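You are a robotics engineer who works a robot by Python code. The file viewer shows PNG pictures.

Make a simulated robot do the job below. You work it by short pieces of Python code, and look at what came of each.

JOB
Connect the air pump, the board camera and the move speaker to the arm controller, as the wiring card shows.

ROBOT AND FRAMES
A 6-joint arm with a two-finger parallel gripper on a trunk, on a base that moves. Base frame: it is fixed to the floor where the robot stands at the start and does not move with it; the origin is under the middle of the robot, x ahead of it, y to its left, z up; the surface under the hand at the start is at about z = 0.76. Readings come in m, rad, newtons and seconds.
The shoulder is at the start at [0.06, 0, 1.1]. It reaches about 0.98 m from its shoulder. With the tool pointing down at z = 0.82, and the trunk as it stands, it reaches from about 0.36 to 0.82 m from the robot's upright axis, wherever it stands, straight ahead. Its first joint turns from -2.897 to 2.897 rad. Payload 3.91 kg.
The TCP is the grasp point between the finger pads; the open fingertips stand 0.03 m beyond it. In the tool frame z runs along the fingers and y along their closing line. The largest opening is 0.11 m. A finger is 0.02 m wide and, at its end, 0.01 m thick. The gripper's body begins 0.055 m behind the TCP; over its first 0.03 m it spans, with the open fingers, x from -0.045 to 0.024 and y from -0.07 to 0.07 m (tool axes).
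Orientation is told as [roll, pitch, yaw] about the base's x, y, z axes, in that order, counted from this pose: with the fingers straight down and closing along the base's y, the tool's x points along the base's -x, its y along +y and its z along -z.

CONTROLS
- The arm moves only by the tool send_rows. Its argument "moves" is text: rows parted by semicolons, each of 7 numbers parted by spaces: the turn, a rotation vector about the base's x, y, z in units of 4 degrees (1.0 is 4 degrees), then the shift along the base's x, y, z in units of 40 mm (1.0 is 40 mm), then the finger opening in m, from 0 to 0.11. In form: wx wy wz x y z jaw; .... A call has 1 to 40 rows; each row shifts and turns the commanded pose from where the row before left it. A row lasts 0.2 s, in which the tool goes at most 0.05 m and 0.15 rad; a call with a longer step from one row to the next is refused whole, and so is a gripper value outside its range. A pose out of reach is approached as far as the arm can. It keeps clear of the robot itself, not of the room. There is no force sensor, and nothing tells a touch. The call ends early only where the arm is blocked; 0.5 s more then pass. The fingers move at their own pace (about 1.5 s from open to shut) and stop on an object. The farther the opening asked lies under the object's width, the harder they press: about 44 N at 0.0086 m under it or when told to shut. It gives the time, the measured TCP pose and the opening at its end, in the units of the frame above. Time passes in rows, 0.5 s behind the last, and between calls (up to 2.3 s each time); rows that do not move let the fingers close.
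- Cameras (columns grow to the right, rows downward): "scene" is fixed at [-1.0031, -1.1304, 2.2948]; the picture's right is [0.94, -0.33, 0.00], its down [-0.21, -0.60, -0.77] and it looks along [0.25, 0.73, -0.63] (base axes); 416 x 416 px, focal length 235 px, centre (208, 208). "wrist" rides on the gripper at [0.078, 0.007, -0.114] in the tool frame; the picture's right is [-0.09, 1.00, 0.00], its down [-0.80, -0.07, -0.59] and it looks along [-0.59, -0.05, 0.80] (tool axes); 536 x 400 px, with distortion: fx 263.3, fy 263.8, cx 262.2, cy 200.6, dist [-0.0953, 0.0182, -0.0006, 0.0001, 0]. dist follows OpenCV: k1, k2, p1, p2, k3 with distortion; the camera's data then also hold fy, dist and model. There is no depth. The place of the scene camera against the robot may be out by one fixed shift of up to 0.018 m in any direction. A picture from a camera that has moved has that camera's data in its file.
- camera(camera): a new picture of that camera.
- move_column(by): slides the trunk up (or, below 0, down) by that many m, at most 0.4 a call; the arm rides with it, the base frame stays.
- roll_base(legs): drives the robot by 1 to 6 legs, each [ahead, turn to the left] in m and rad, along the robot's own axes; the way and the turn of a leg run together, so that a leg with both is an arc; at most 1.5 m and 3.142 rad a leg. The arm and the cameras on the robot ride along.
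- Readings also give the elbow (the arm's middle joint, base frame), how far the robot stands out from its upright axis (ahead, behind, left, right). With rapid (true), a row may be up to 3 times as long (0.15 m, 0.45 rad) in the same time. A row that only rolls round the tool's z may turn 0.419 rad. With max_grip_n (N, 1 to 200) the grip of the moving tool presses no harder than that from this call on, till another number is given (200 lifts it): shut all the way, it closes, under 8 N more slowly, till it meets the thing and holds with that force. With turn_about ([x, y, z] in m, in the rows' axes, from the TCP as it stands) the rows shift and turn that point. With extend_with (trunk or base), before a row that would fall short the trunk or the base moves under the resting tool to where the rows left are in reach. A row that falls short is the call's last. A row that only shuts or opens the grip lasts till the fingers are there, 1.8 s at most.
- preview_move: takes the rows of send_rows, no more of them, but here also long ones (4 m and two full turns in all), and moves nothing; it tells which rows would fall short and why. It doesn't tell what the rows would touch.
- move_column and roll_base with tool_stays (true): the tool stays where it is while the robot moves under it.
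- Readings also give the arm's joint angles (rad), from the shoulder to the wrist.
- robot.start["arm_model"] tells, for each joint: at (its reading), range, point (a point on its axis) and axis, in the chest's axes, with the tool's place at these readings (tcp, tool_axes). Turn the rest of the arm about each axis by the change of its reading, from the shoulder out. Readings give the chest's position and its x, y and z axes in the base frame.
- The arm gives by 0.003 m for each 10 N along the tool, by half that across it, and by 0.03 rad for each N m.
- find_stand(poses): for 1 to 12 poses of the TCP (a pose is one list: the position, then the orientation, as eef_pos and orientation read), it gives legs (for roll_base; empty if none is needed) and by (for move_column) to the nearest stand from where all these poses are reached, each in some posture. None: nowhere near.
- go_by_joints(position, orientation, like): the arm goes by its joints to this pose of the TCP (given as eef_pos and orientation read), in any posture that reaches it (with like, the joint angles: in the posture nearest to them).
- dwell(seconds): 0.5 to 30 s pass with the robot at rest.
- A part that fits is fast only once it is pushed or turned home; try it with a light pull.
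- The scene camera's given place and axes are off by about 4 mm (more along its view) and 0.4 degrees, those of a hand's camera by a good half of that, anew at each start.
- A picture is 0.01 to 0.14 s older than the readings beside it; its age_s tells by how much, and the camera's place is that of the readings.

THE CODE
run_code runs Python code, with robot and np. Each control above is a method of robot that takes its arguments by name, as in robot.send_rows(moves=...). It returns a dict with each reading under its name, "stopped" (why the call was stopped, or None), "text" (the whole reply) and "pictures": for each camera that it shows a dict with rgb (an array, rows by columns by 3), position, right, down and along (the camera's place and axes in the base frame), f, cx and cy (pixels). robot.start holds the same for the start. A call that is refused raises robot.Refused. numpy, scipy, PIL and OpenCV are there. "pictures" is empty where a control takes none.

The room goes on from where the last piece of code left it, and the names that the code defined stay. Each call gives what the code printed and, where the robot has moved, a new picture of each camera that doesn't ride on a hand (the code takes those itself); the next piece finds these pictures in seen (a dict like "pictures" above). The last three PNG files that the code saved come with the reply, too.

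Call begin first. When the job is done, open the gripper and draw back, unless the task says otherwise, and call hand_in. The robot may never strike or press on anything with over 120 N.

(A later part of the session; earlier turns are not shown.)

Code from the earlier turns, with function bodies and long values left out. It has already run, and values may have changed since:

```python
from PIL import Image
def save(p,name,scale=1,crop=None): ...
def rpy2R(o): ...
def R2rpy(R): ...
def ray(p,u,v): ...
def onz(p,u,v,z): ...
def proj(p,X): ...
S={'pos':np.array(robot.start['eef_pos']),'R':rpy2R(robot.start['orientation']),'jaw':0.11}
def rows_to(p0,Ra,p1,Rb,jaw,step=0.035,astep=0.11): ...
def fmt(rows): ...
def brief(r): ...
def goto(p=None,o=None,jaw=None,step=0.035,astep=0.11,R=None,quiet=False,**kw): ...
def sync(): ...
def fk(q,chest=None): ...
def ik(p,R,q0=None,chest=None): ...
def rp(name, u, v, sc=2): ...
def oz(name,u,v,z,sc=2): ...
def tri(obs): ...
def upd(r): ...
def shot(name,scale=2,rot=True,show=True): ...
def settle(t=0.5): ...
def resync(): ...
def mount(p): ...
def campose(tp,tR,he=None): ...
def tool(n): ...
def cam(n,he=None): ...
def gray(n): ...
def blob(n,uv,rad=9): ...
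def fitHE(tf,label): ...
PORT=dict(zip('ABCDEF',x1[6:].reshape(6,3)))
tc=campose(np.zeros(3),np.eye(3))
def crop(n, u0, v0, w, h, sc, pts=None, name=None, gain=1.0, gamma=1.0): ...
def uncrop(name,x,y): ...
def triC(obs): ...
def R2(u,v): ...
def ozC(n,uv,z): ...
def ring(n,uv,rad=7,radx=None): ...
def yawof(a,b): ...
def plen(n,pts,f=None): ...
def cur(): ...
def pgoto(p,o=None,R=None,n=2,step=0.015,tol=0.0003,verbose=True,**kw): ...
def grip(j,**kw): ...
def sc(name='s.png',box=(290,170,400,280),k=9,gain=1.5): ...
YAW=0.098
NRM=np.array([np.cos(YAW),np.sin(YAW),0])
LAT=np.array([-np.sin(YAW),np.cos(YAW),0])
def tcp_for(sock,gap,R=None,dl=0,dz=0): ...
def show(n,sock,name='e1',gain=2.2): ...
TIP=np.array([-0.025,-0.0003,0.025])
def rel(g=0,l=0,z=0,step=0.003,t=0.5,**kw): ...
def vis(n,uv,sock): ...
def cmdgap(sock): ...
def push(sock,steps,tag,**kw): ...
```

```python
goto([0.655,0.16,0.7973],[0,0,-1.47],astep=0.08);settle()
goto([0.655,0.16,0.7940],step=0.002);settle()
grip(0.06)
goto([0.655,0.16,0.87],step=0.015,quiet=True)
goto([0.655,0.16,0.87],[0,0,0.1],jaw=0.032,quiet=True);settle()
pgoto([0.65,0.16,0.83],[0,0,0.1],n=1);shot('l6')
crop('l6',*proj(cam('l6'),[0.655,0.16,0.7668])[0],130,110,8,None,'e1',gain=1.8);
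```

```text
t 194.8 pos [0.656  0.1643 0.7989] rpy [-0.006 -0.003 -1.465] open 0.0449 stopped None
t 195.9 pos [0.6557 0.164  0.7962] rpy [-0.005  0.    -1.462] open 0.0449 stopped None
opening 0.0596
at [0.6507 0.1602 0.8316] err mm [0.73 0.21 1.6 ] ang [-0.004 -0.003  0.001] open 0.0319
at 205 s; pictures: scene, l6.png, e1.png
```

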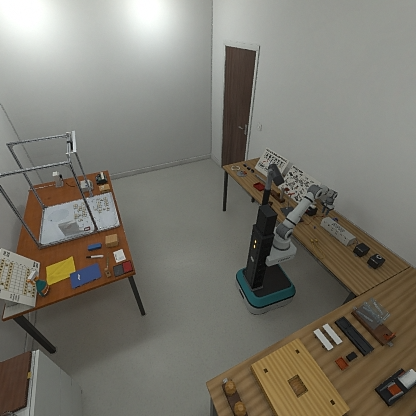

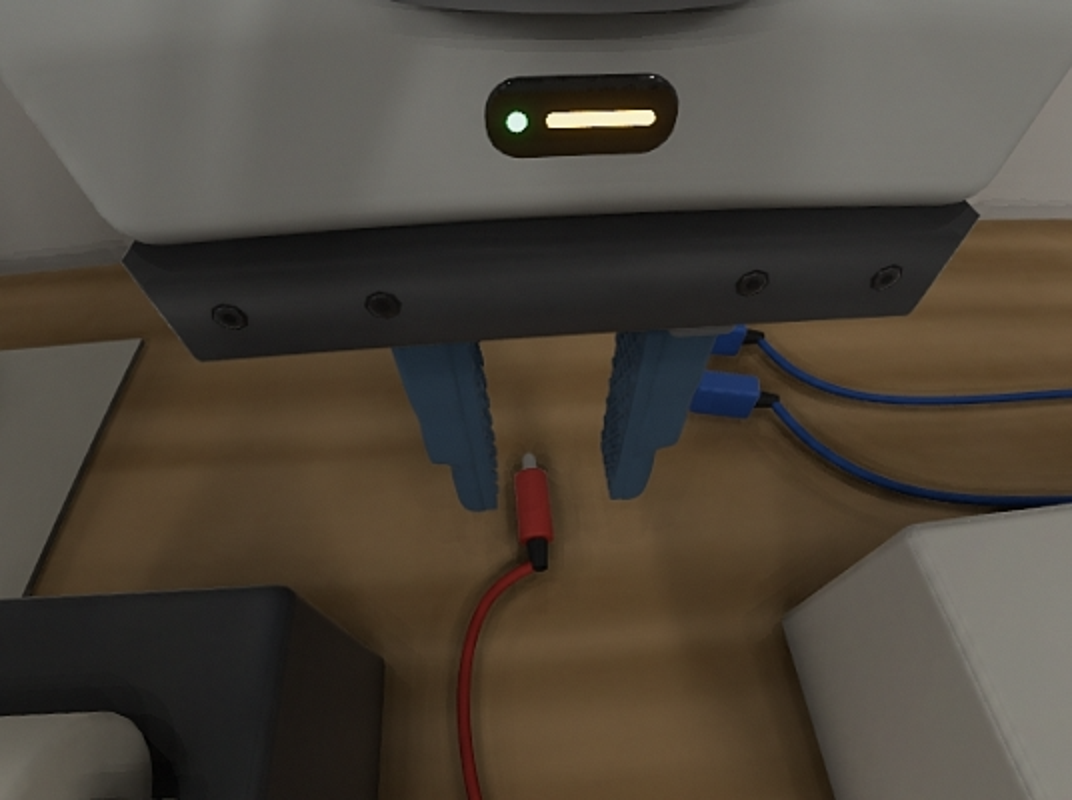

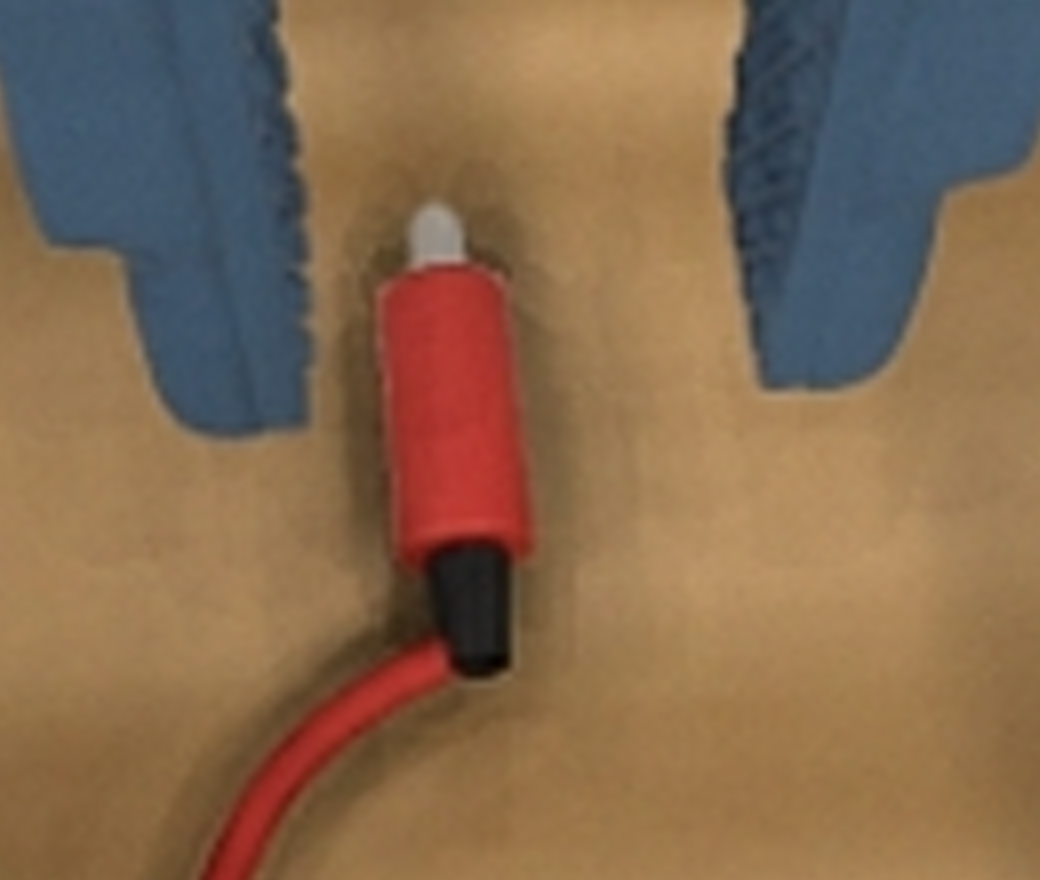

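```python
a=ozC('l6',uncrop('e1',433,202),0.7668);b=ozC('l6',uncrop('e1',482,664),0.7668)
d=(a-b)/np.linalg.norm(a-b);yw=np.arctan2(d[1],d[0]);c=a-0.0257*d;print(a,b,yw,c)
pgoto([c[0],c[1],0.805],[0,0,yw],n=1,step=0.008)
pgoto([c[0],c[1],0.7912],[0,0,yw],n=1,step=0.004)
shot('m1',show=False)
grip(0.0,max_grip_n=40);settle();print(cur()[0],S['last']['opening'])
shot('m2',show=False)
ims=[crop(n,258,180,50,110,8,proj(tc,TIP),gain=1.8) for n in('m1','m2','g2')]
Image.fromarray(np.hstack(ims)).save('e1.png')
```

```text
[0.6797 0.1686 0.7668] [0.6344 0.1631 0.7668] 0.11954356714479449 [0.6542 0.1655 0.7668]
at [0.6537 0.1651 0.8047] err mm [-0.5  -0.38 -0.27] ang [ 0.004 -0.005 -0.   ] open 0.0319
at [0.6533 0.1654 0.7896] err mm [-0.89 -0.06 -1.63] ang [-0.005  0.002  0.007] open 0.0319
opening 0.0108
[0.6543 0.1656 0.79  ] 0.0108
at 210 s; pictures: scene, e1.png
```

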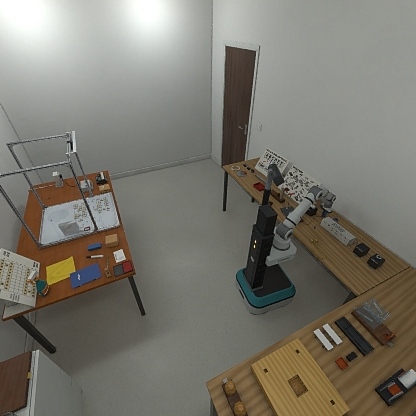

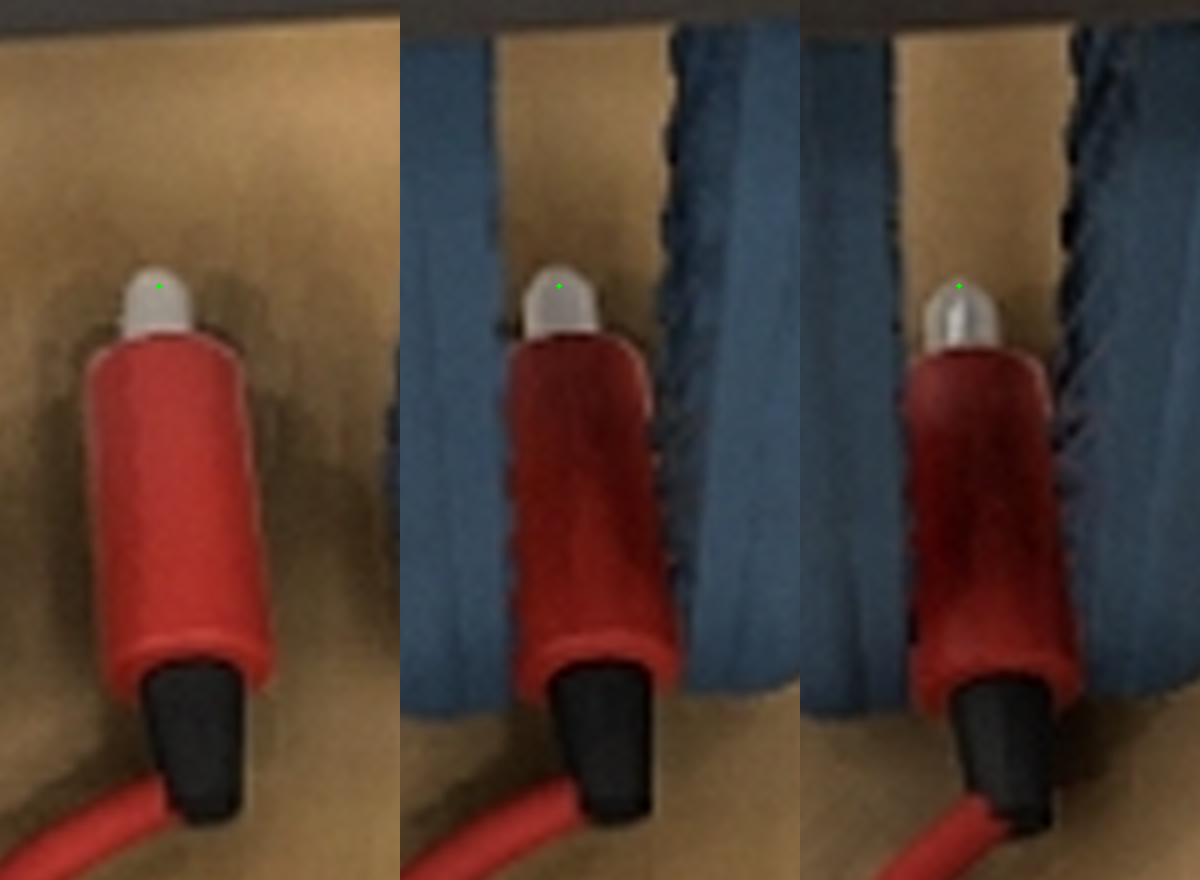

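```python
tp,tR=tool('m2');X=ozC('m2',uncrop('m2',158,264),0.7668);t=tR.T@(X-tp);print(t)
TIP=t+[0.0007,0,0]
S['pos'],S['R']=cur()
goto(S['pos']+[0,0,0.03],step=0.008,quiet=True)
goto([0.58,0.14,0.94],[0,0,YAW],step=0.012,quiet=True)
goto([0.48,0.12,1.0],step=0.012,quiet=True);settle();shot('m3')
goto([0.41,0.05,1.0],step=0.012,quiet=True);settle();shot('m4');sc();
```

```text
[-0.0257 -0.0003  0.023 ]
at 220 s; pictures: scene, m3.png, m4.png, s.png
```

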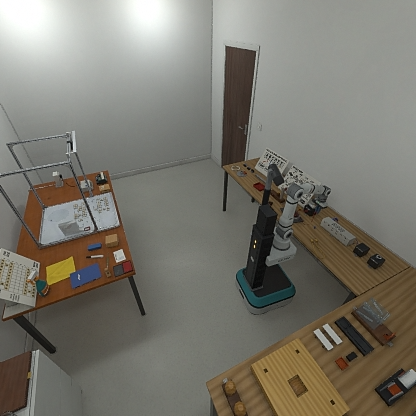

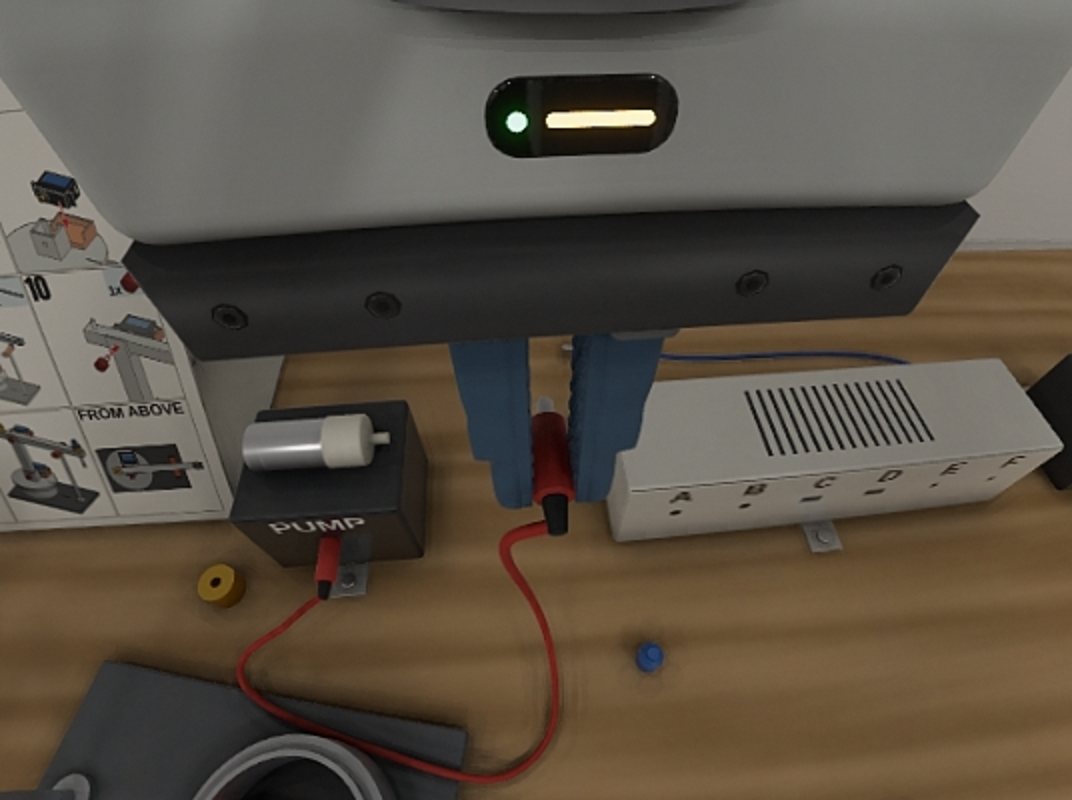

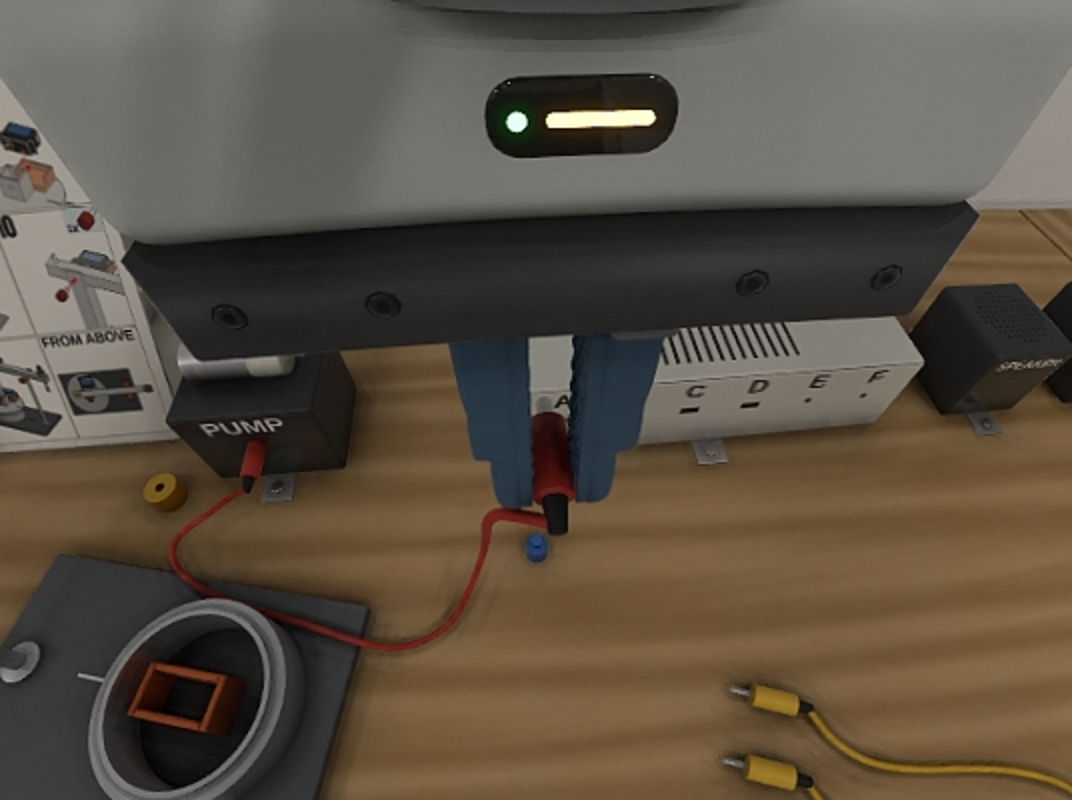

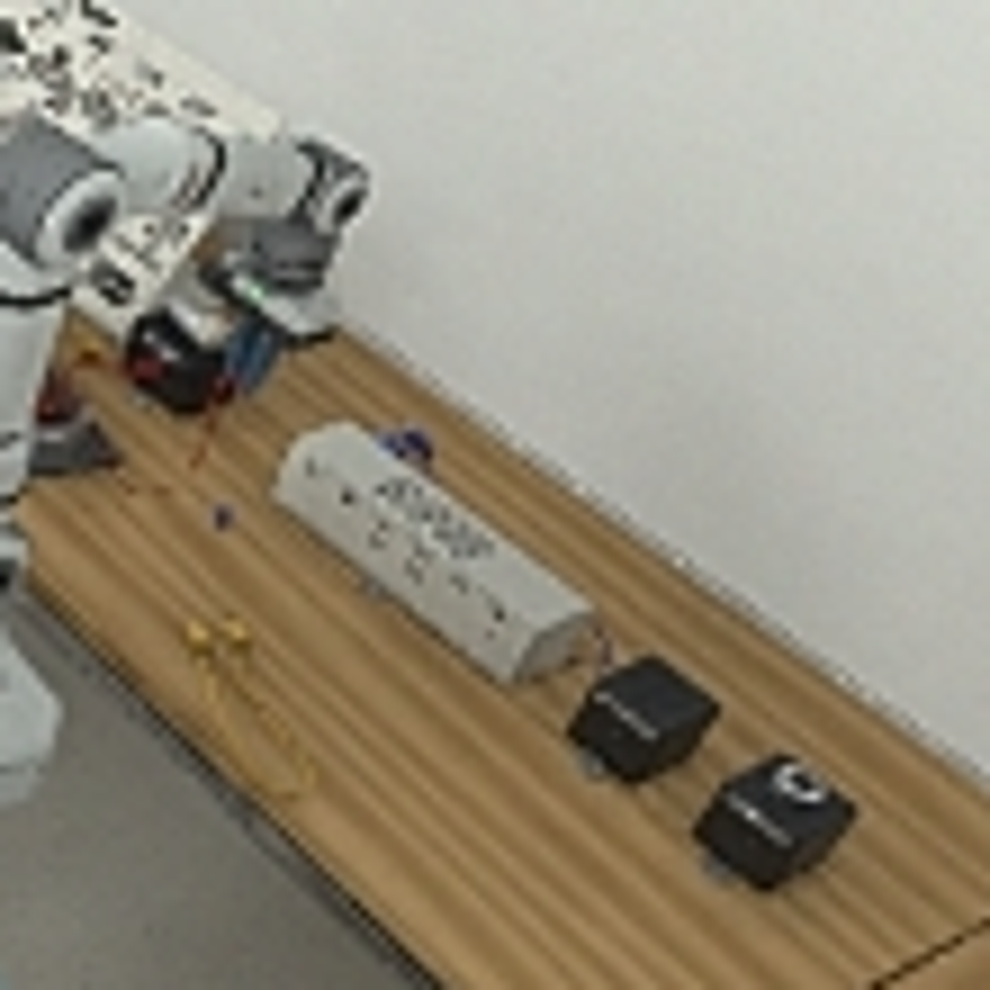

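```python
goto([0.37,-0.02,0.96],step=0.012,quiet=True);settle();shot('m5')
goto([0.375,-0.05,0.87],step=0.012,quiet=True);settle();shot('m6');print(S['last']['joint angles'])
```

```text
[0.157, -0.019, 0.0, 2.375, -0.003, 0.782, -0.248]
at 225 s; pictures: scene, m5.png, m6.png
```

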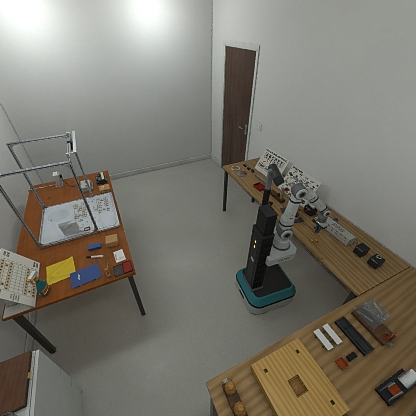

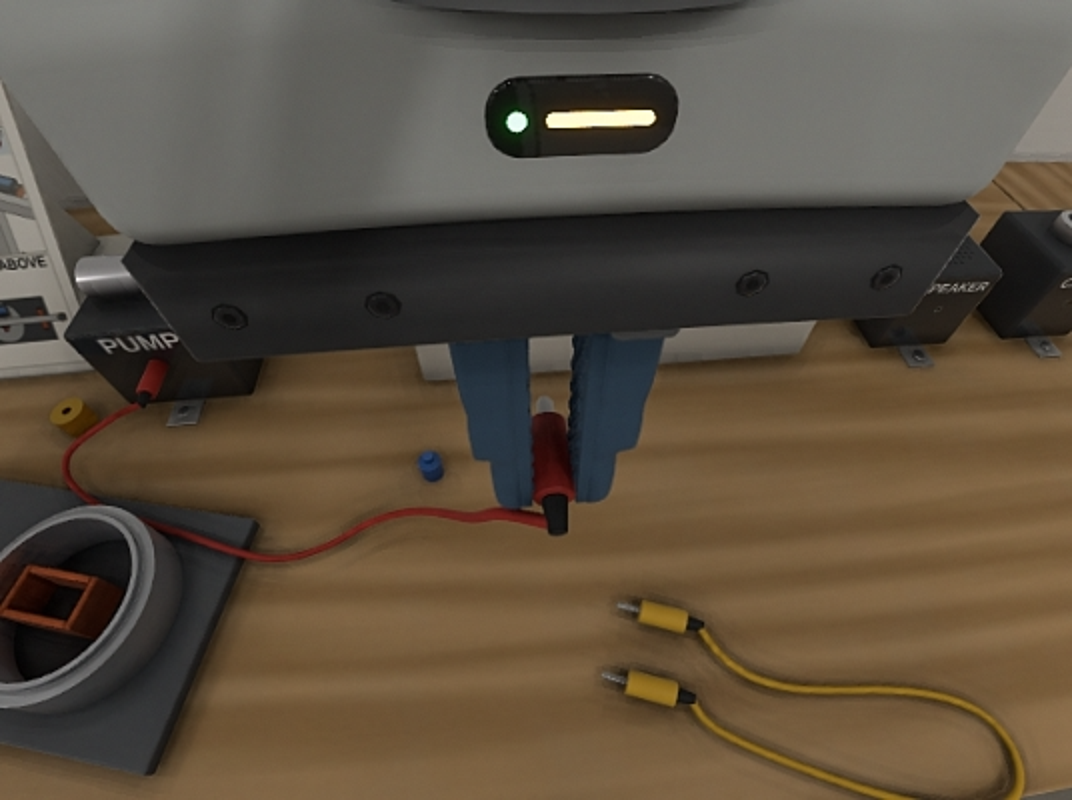

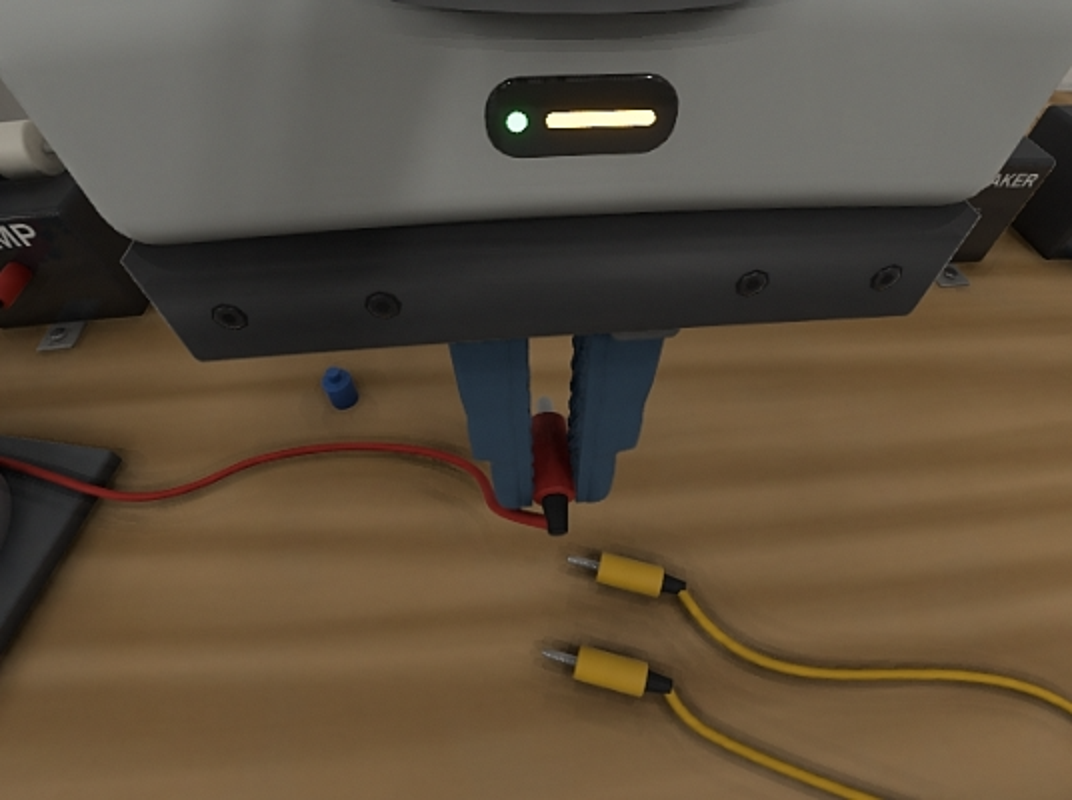

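```python
goto([0.36,-0.05,0.835],step=0.01,quiet=True)
goto([0.44,-0.06,0.83],step=0.01,quiet=True);settle();shot('m7')
goto([0.48,-0.04,0.83],step=0.008,quiet=True);settle();shot('m8')
```

```text
at 231 s; pictures: scene, m7.png, m8.png
```

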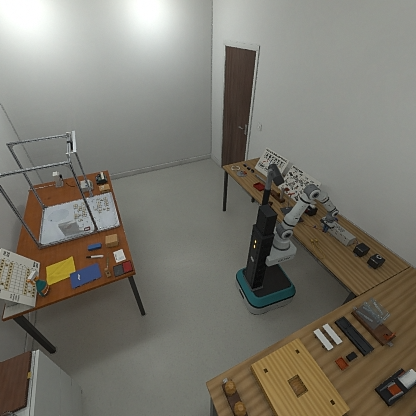

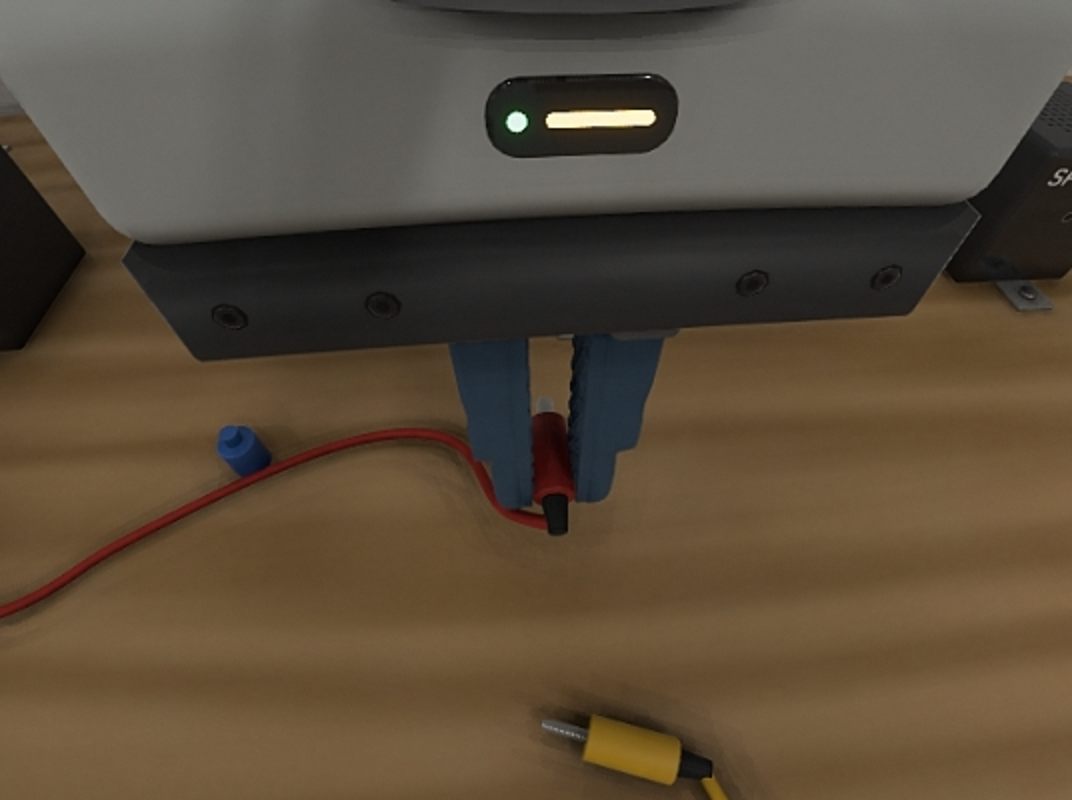

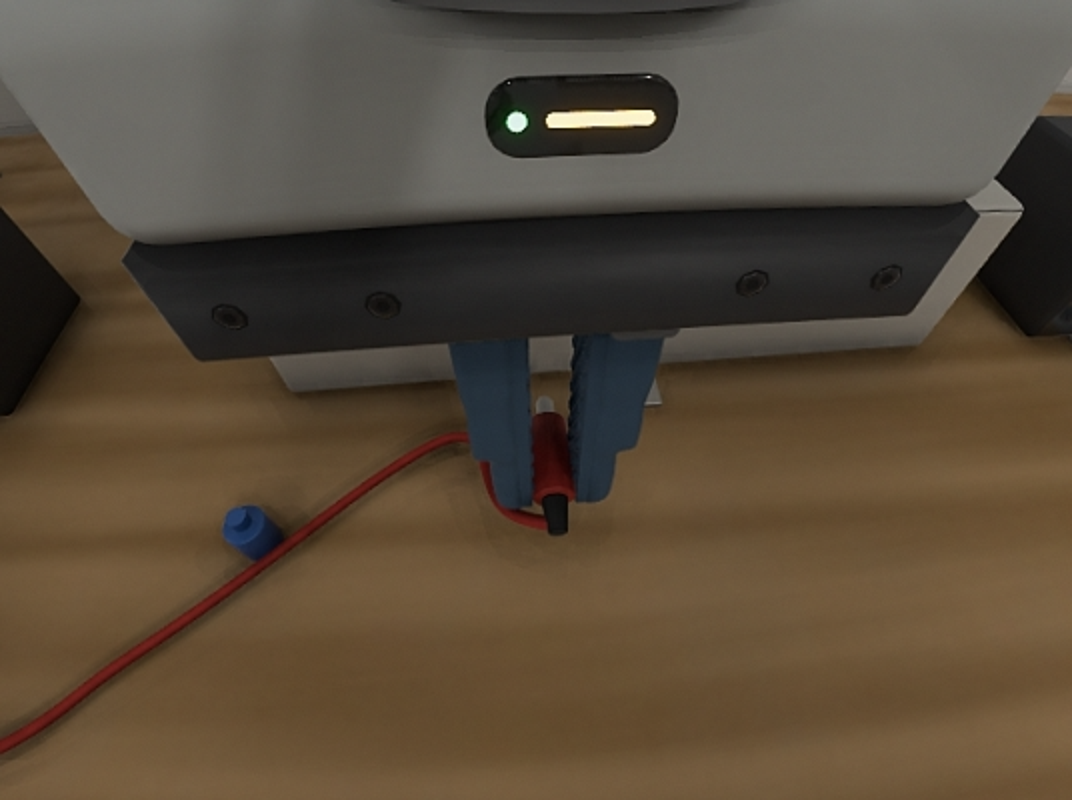

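```python
K,e=triC([('c2',R2(194,621)),('c3',R2(364,715)),('c4',R2(136,465)),('d0',R2(855,668)),('d1',R2(1035,649))]);print(K,e)
for n,uv in [('m6',(333,374)),('m7',(229,434)),('m8',(236,517))]: print(n,ozC(n,R2(*uv),K[2]))
print([ozC('m8',R2(*uv),.763) for uv in[(0,748),(130,655),(270,558),(380,475),(455,437)]])
```

```text
[0.4656 0.0584 0.78  ] [0.0014 0.0002 0.0003 0.0016 0.0003]
m6 [0.4633 0.057  0.78  ]
m7 [0.4662 0.0589 0.78  ]
m8 [0.4733 0.0656 0.78  ]
[array([0.4028, 0.1279, 0.763 ]), array([0.431 , 0.0974, 0.763 ]), array([0.4654, 0.0587, 0.763 ]), array([0.499 , 0.0248, 0.763 ]), array([ 0.5164, -0.0025,  0.763 ])]
at 231 s; pictures: none, as the robot has not moved
```

```python
goto([0.44,-0.06,0.83],step=0.008,quiet=True)
goto([0.38,-0.04,0.86],step=0.01,quiet=True);settle();shot('m9')
goto([0.39,0.03,1.0],step=0.012,quiet=True)
goto([0.46,0.13,1.08],step=0.012,quiet=True)
goto([0.55,0.15,1.08],step=0.012,quiet=True);settle();shot('m10');sc();
```

```text
at 244 s; pictures: scene, m9.png, m10.png, s.png
```

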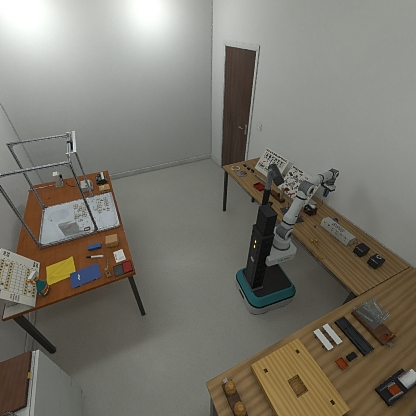

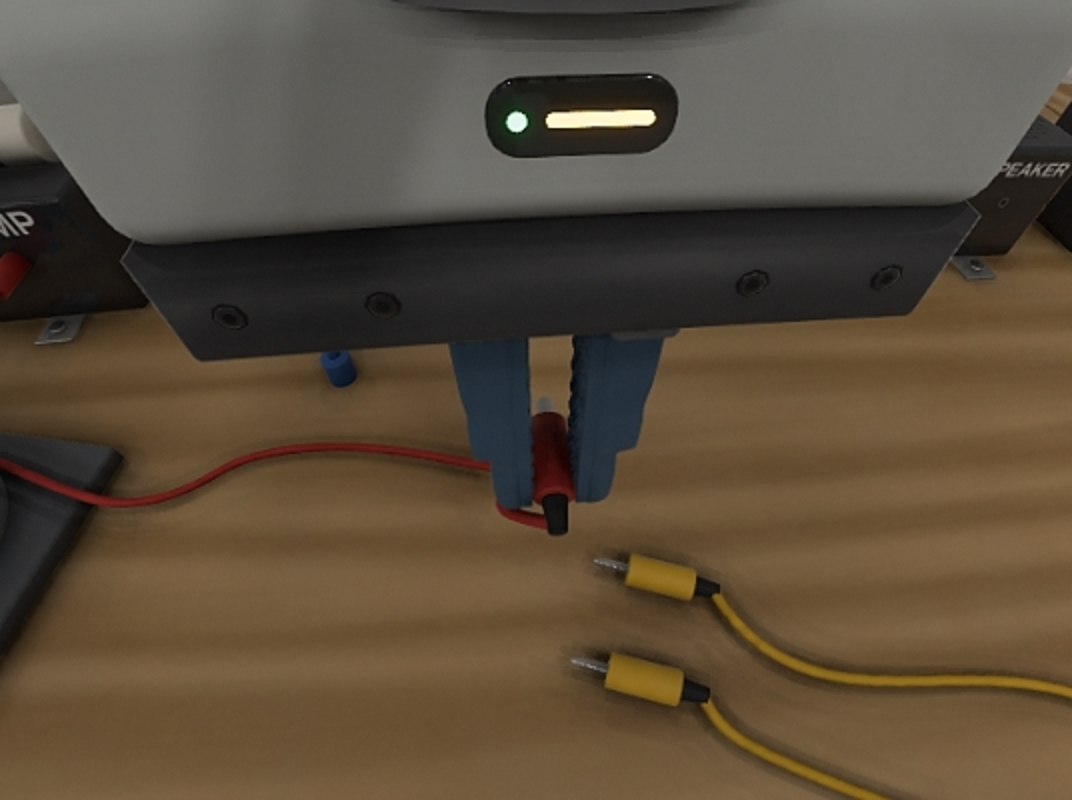

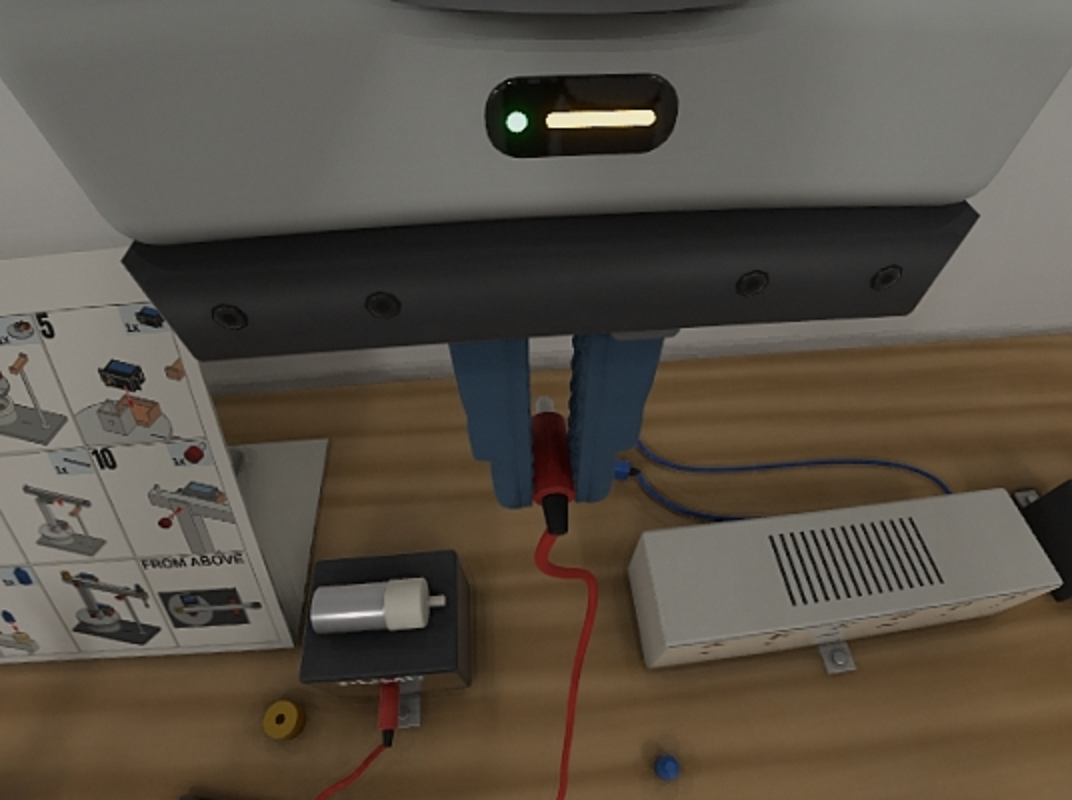

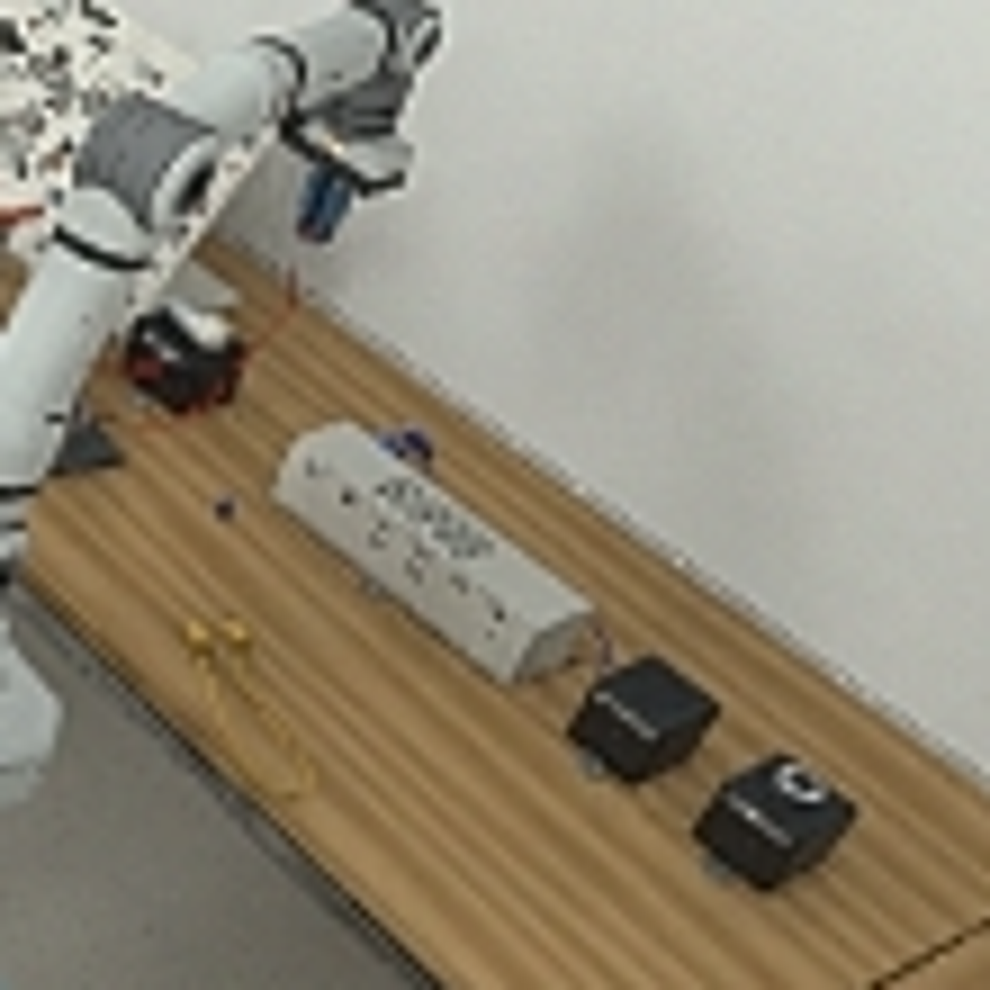

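```python
goto([0.62,0.14,0.93],step=0.012,quiet=True)
goto([0.56,0.13,0.88],step=0.012,quiet=True)
goto([0.51,0.11,0.88],step=0.01,quiet=True);settle();shot('m11')
goto([0.51,0.05,0.88],step=0.008,quiet=True);settle();shot('m12')
```

```text
at 254 s; pictures: scene, m11.png, m12.png
```

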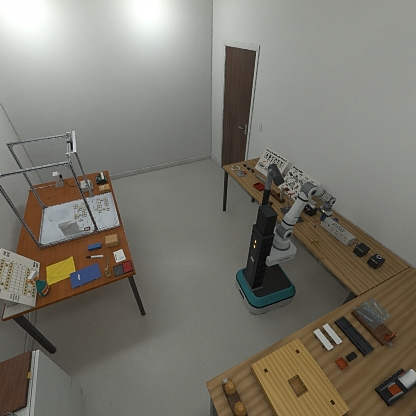

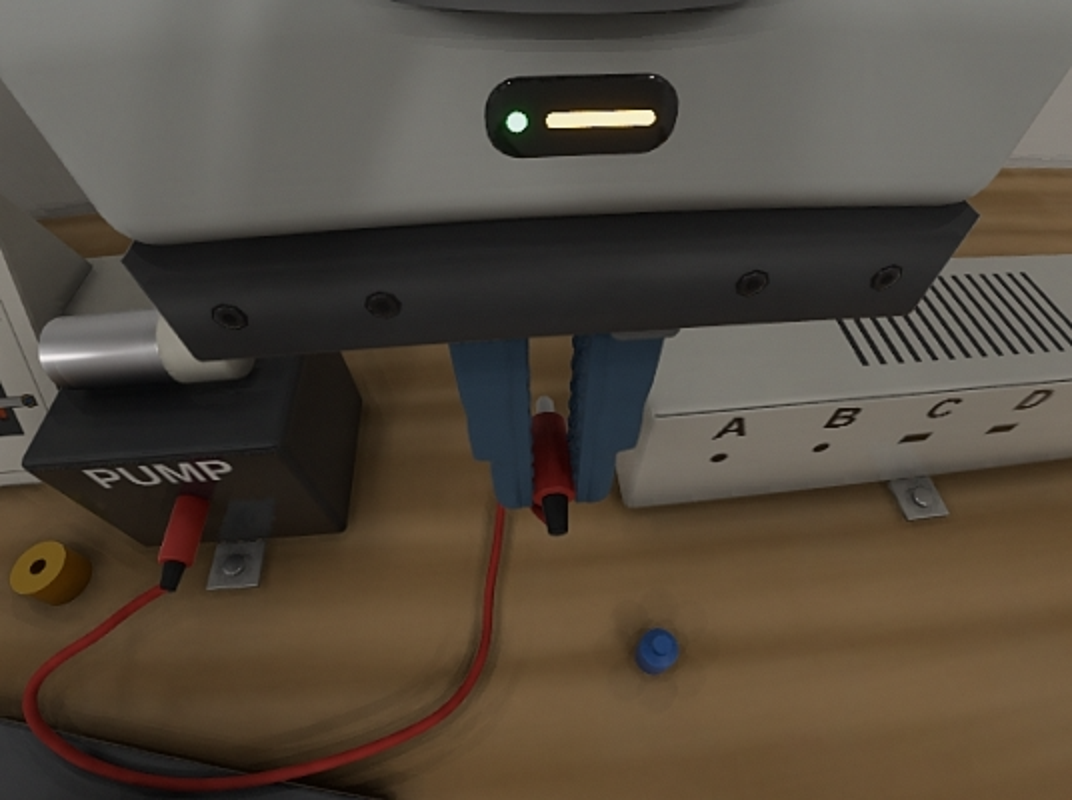

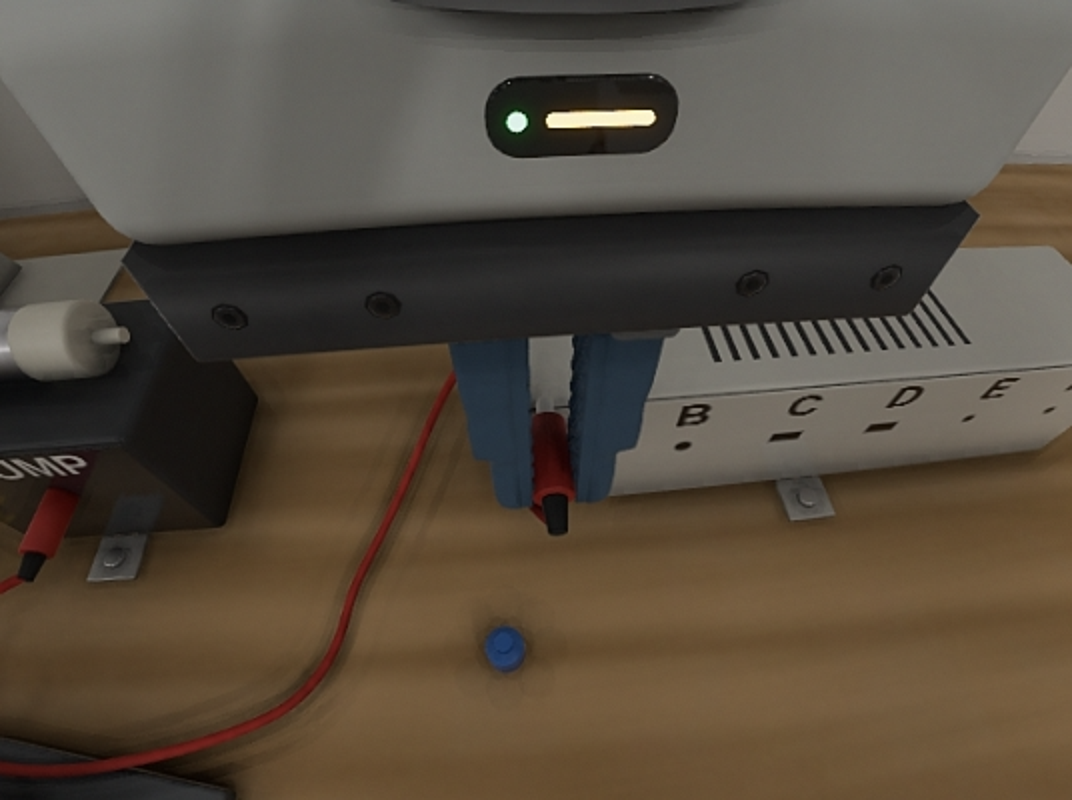

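```python
goto([0.505,-0.015,0.87],step=0.008,quiet=True);settle();shot('m13')
pgoto(tcp_for(PORT['B'],0.015),[0,0,YAW],step=0.008,n=1)
shot('n0');show('n0',PORT['B'],gain=1.3);
```

```text
at [ 0.5086 -0.0086  0.8279] err mm [-0.45  0.43  0.58] ang [-0.002 -0.003  0.004] open 0.0108
tip rel socket (gap,lat,z) mm [15.35  0.53  0.64]
at 259 s; pictures: scene, m13.png, n0.png, e1.png
```

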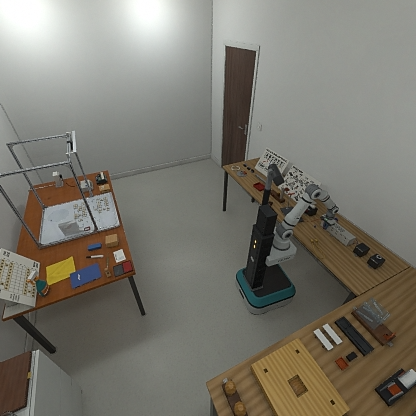

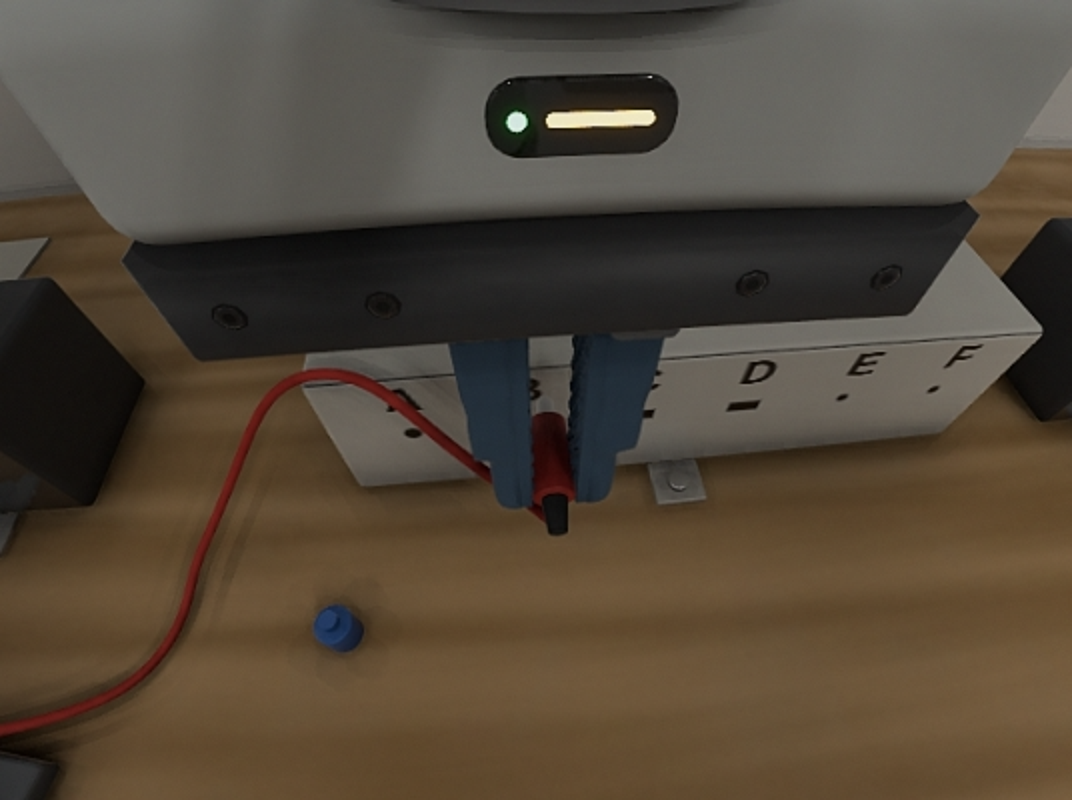

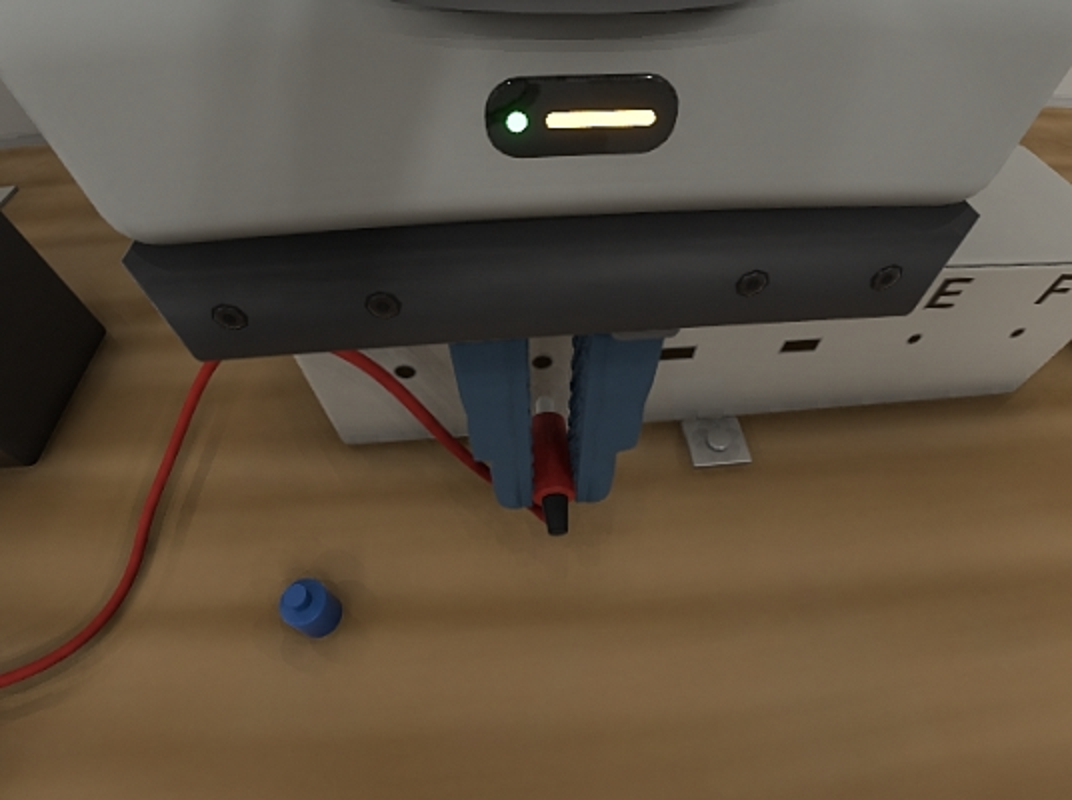

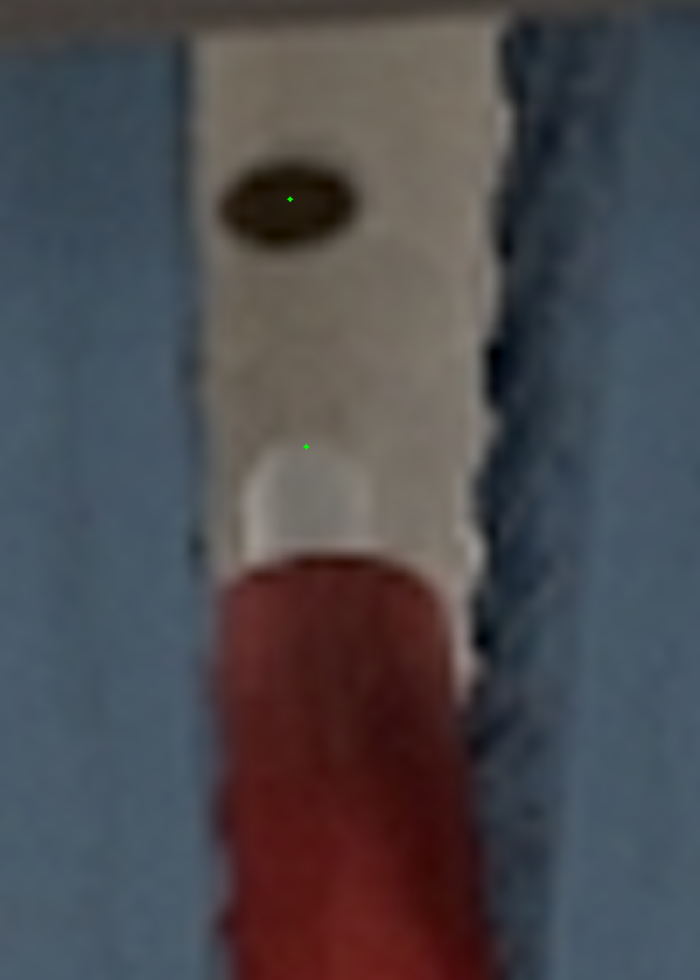

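```python
PP=np.array([PORT[k] for k in 'ABCDEF']);ii=np.arange(6)
PF=np.stack([np.polyval(np.polyfit(ii,PP[:,0],1),ii),np.polyval(np.polyfit(ii,PP[:,1],1),ii),np.full(6,PP[:,2].mean())],1);print(PF)
PORT=dict(zip('ABCDEF',PF))
vis('n0',uncrop('e1',289,205),PORT['B'])
rel(0.010,-0.0004,-0.0002);shot('n1',show=False)
a=show('n1',PORT['B'],None,1.3)[:,130:570]
b=blob('n1',proj(cam('n1'),PORT['B'])[0],rad=5);print(b)
Image.fromarray(a).save('e1.png')
```

```text
[[ 0.5438  0.04    0.8051]
 [ 0.5484 -0.0058  0.8051]
 [ 0.5531 -0.0515  0.8051]
 [ 0.5577 -0.0972  0.8051]
 [ 0.5624 -0.1429  0.8051]
 [ 0.567  -0.1886  0.8051]]
vis: tip-socket lat 0.46  z 0.65 (face known) | gap 14.26 (height known); FK gap 14.96 z -0.17
tip rel socket (gap,lat,z) mm [ 5.36  0.1  -1.91]
None
at 260 s; pictures: scene, e1.png
```

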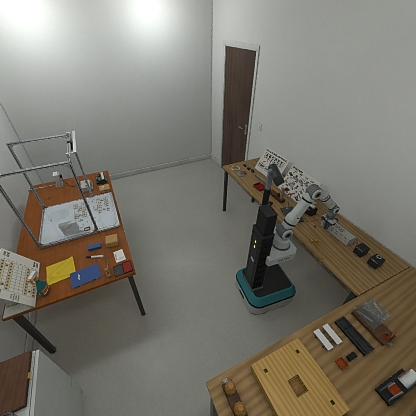

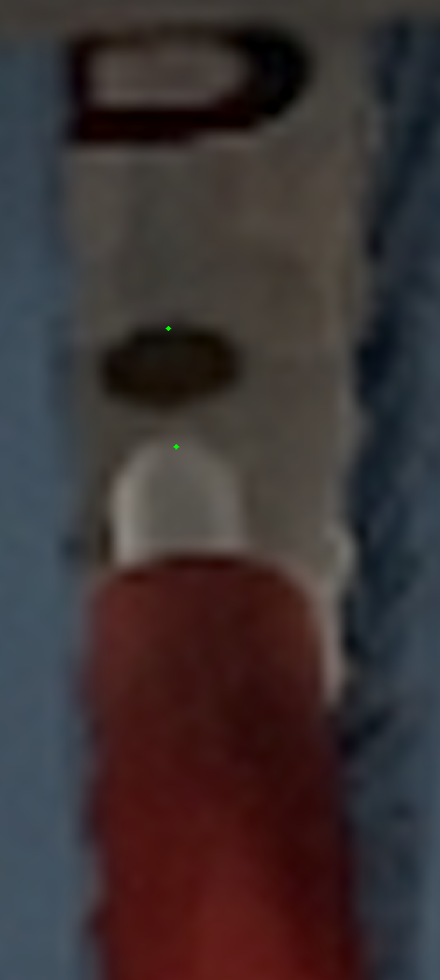

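```python
def show(n,sock,name='e1',gain=1.5):
    tp,tR=tool(n);c=cam(n);tip=tp+tR@TIP;gap=(sock-tip)@NRM
    print('tip rel socket (gap,lat,z) mm',np.round([gap*1e3,(tip-sock)@LAT*1e3,(tip-sock)[2]*1e3],2))
    return crop(n,260,198,50,70,14,proj(c,[sock,tip]),name,gain=gain,gamma=0.8)
push(PORT['B'],[0.005,0.003,0.003],'o')
```

```text
cmd gap -0.4 pitch 0.001 open 0.0108 tip rel socket (gap,lat,z) mm [ 0.73  1.45 -2.07]
cmd gap -3.4 pitch 0.002 open 0.0108 tip rel socket (gap,lat,z) mm [-1.5   0.21 -0.35]
cmd gap -6.4 pitch 0.004 open 0.0108 tip rel socket (gap,lat,z) mm [-4.58  0.87  0.09]
at 265 s; pictures: scene, e1.png
```

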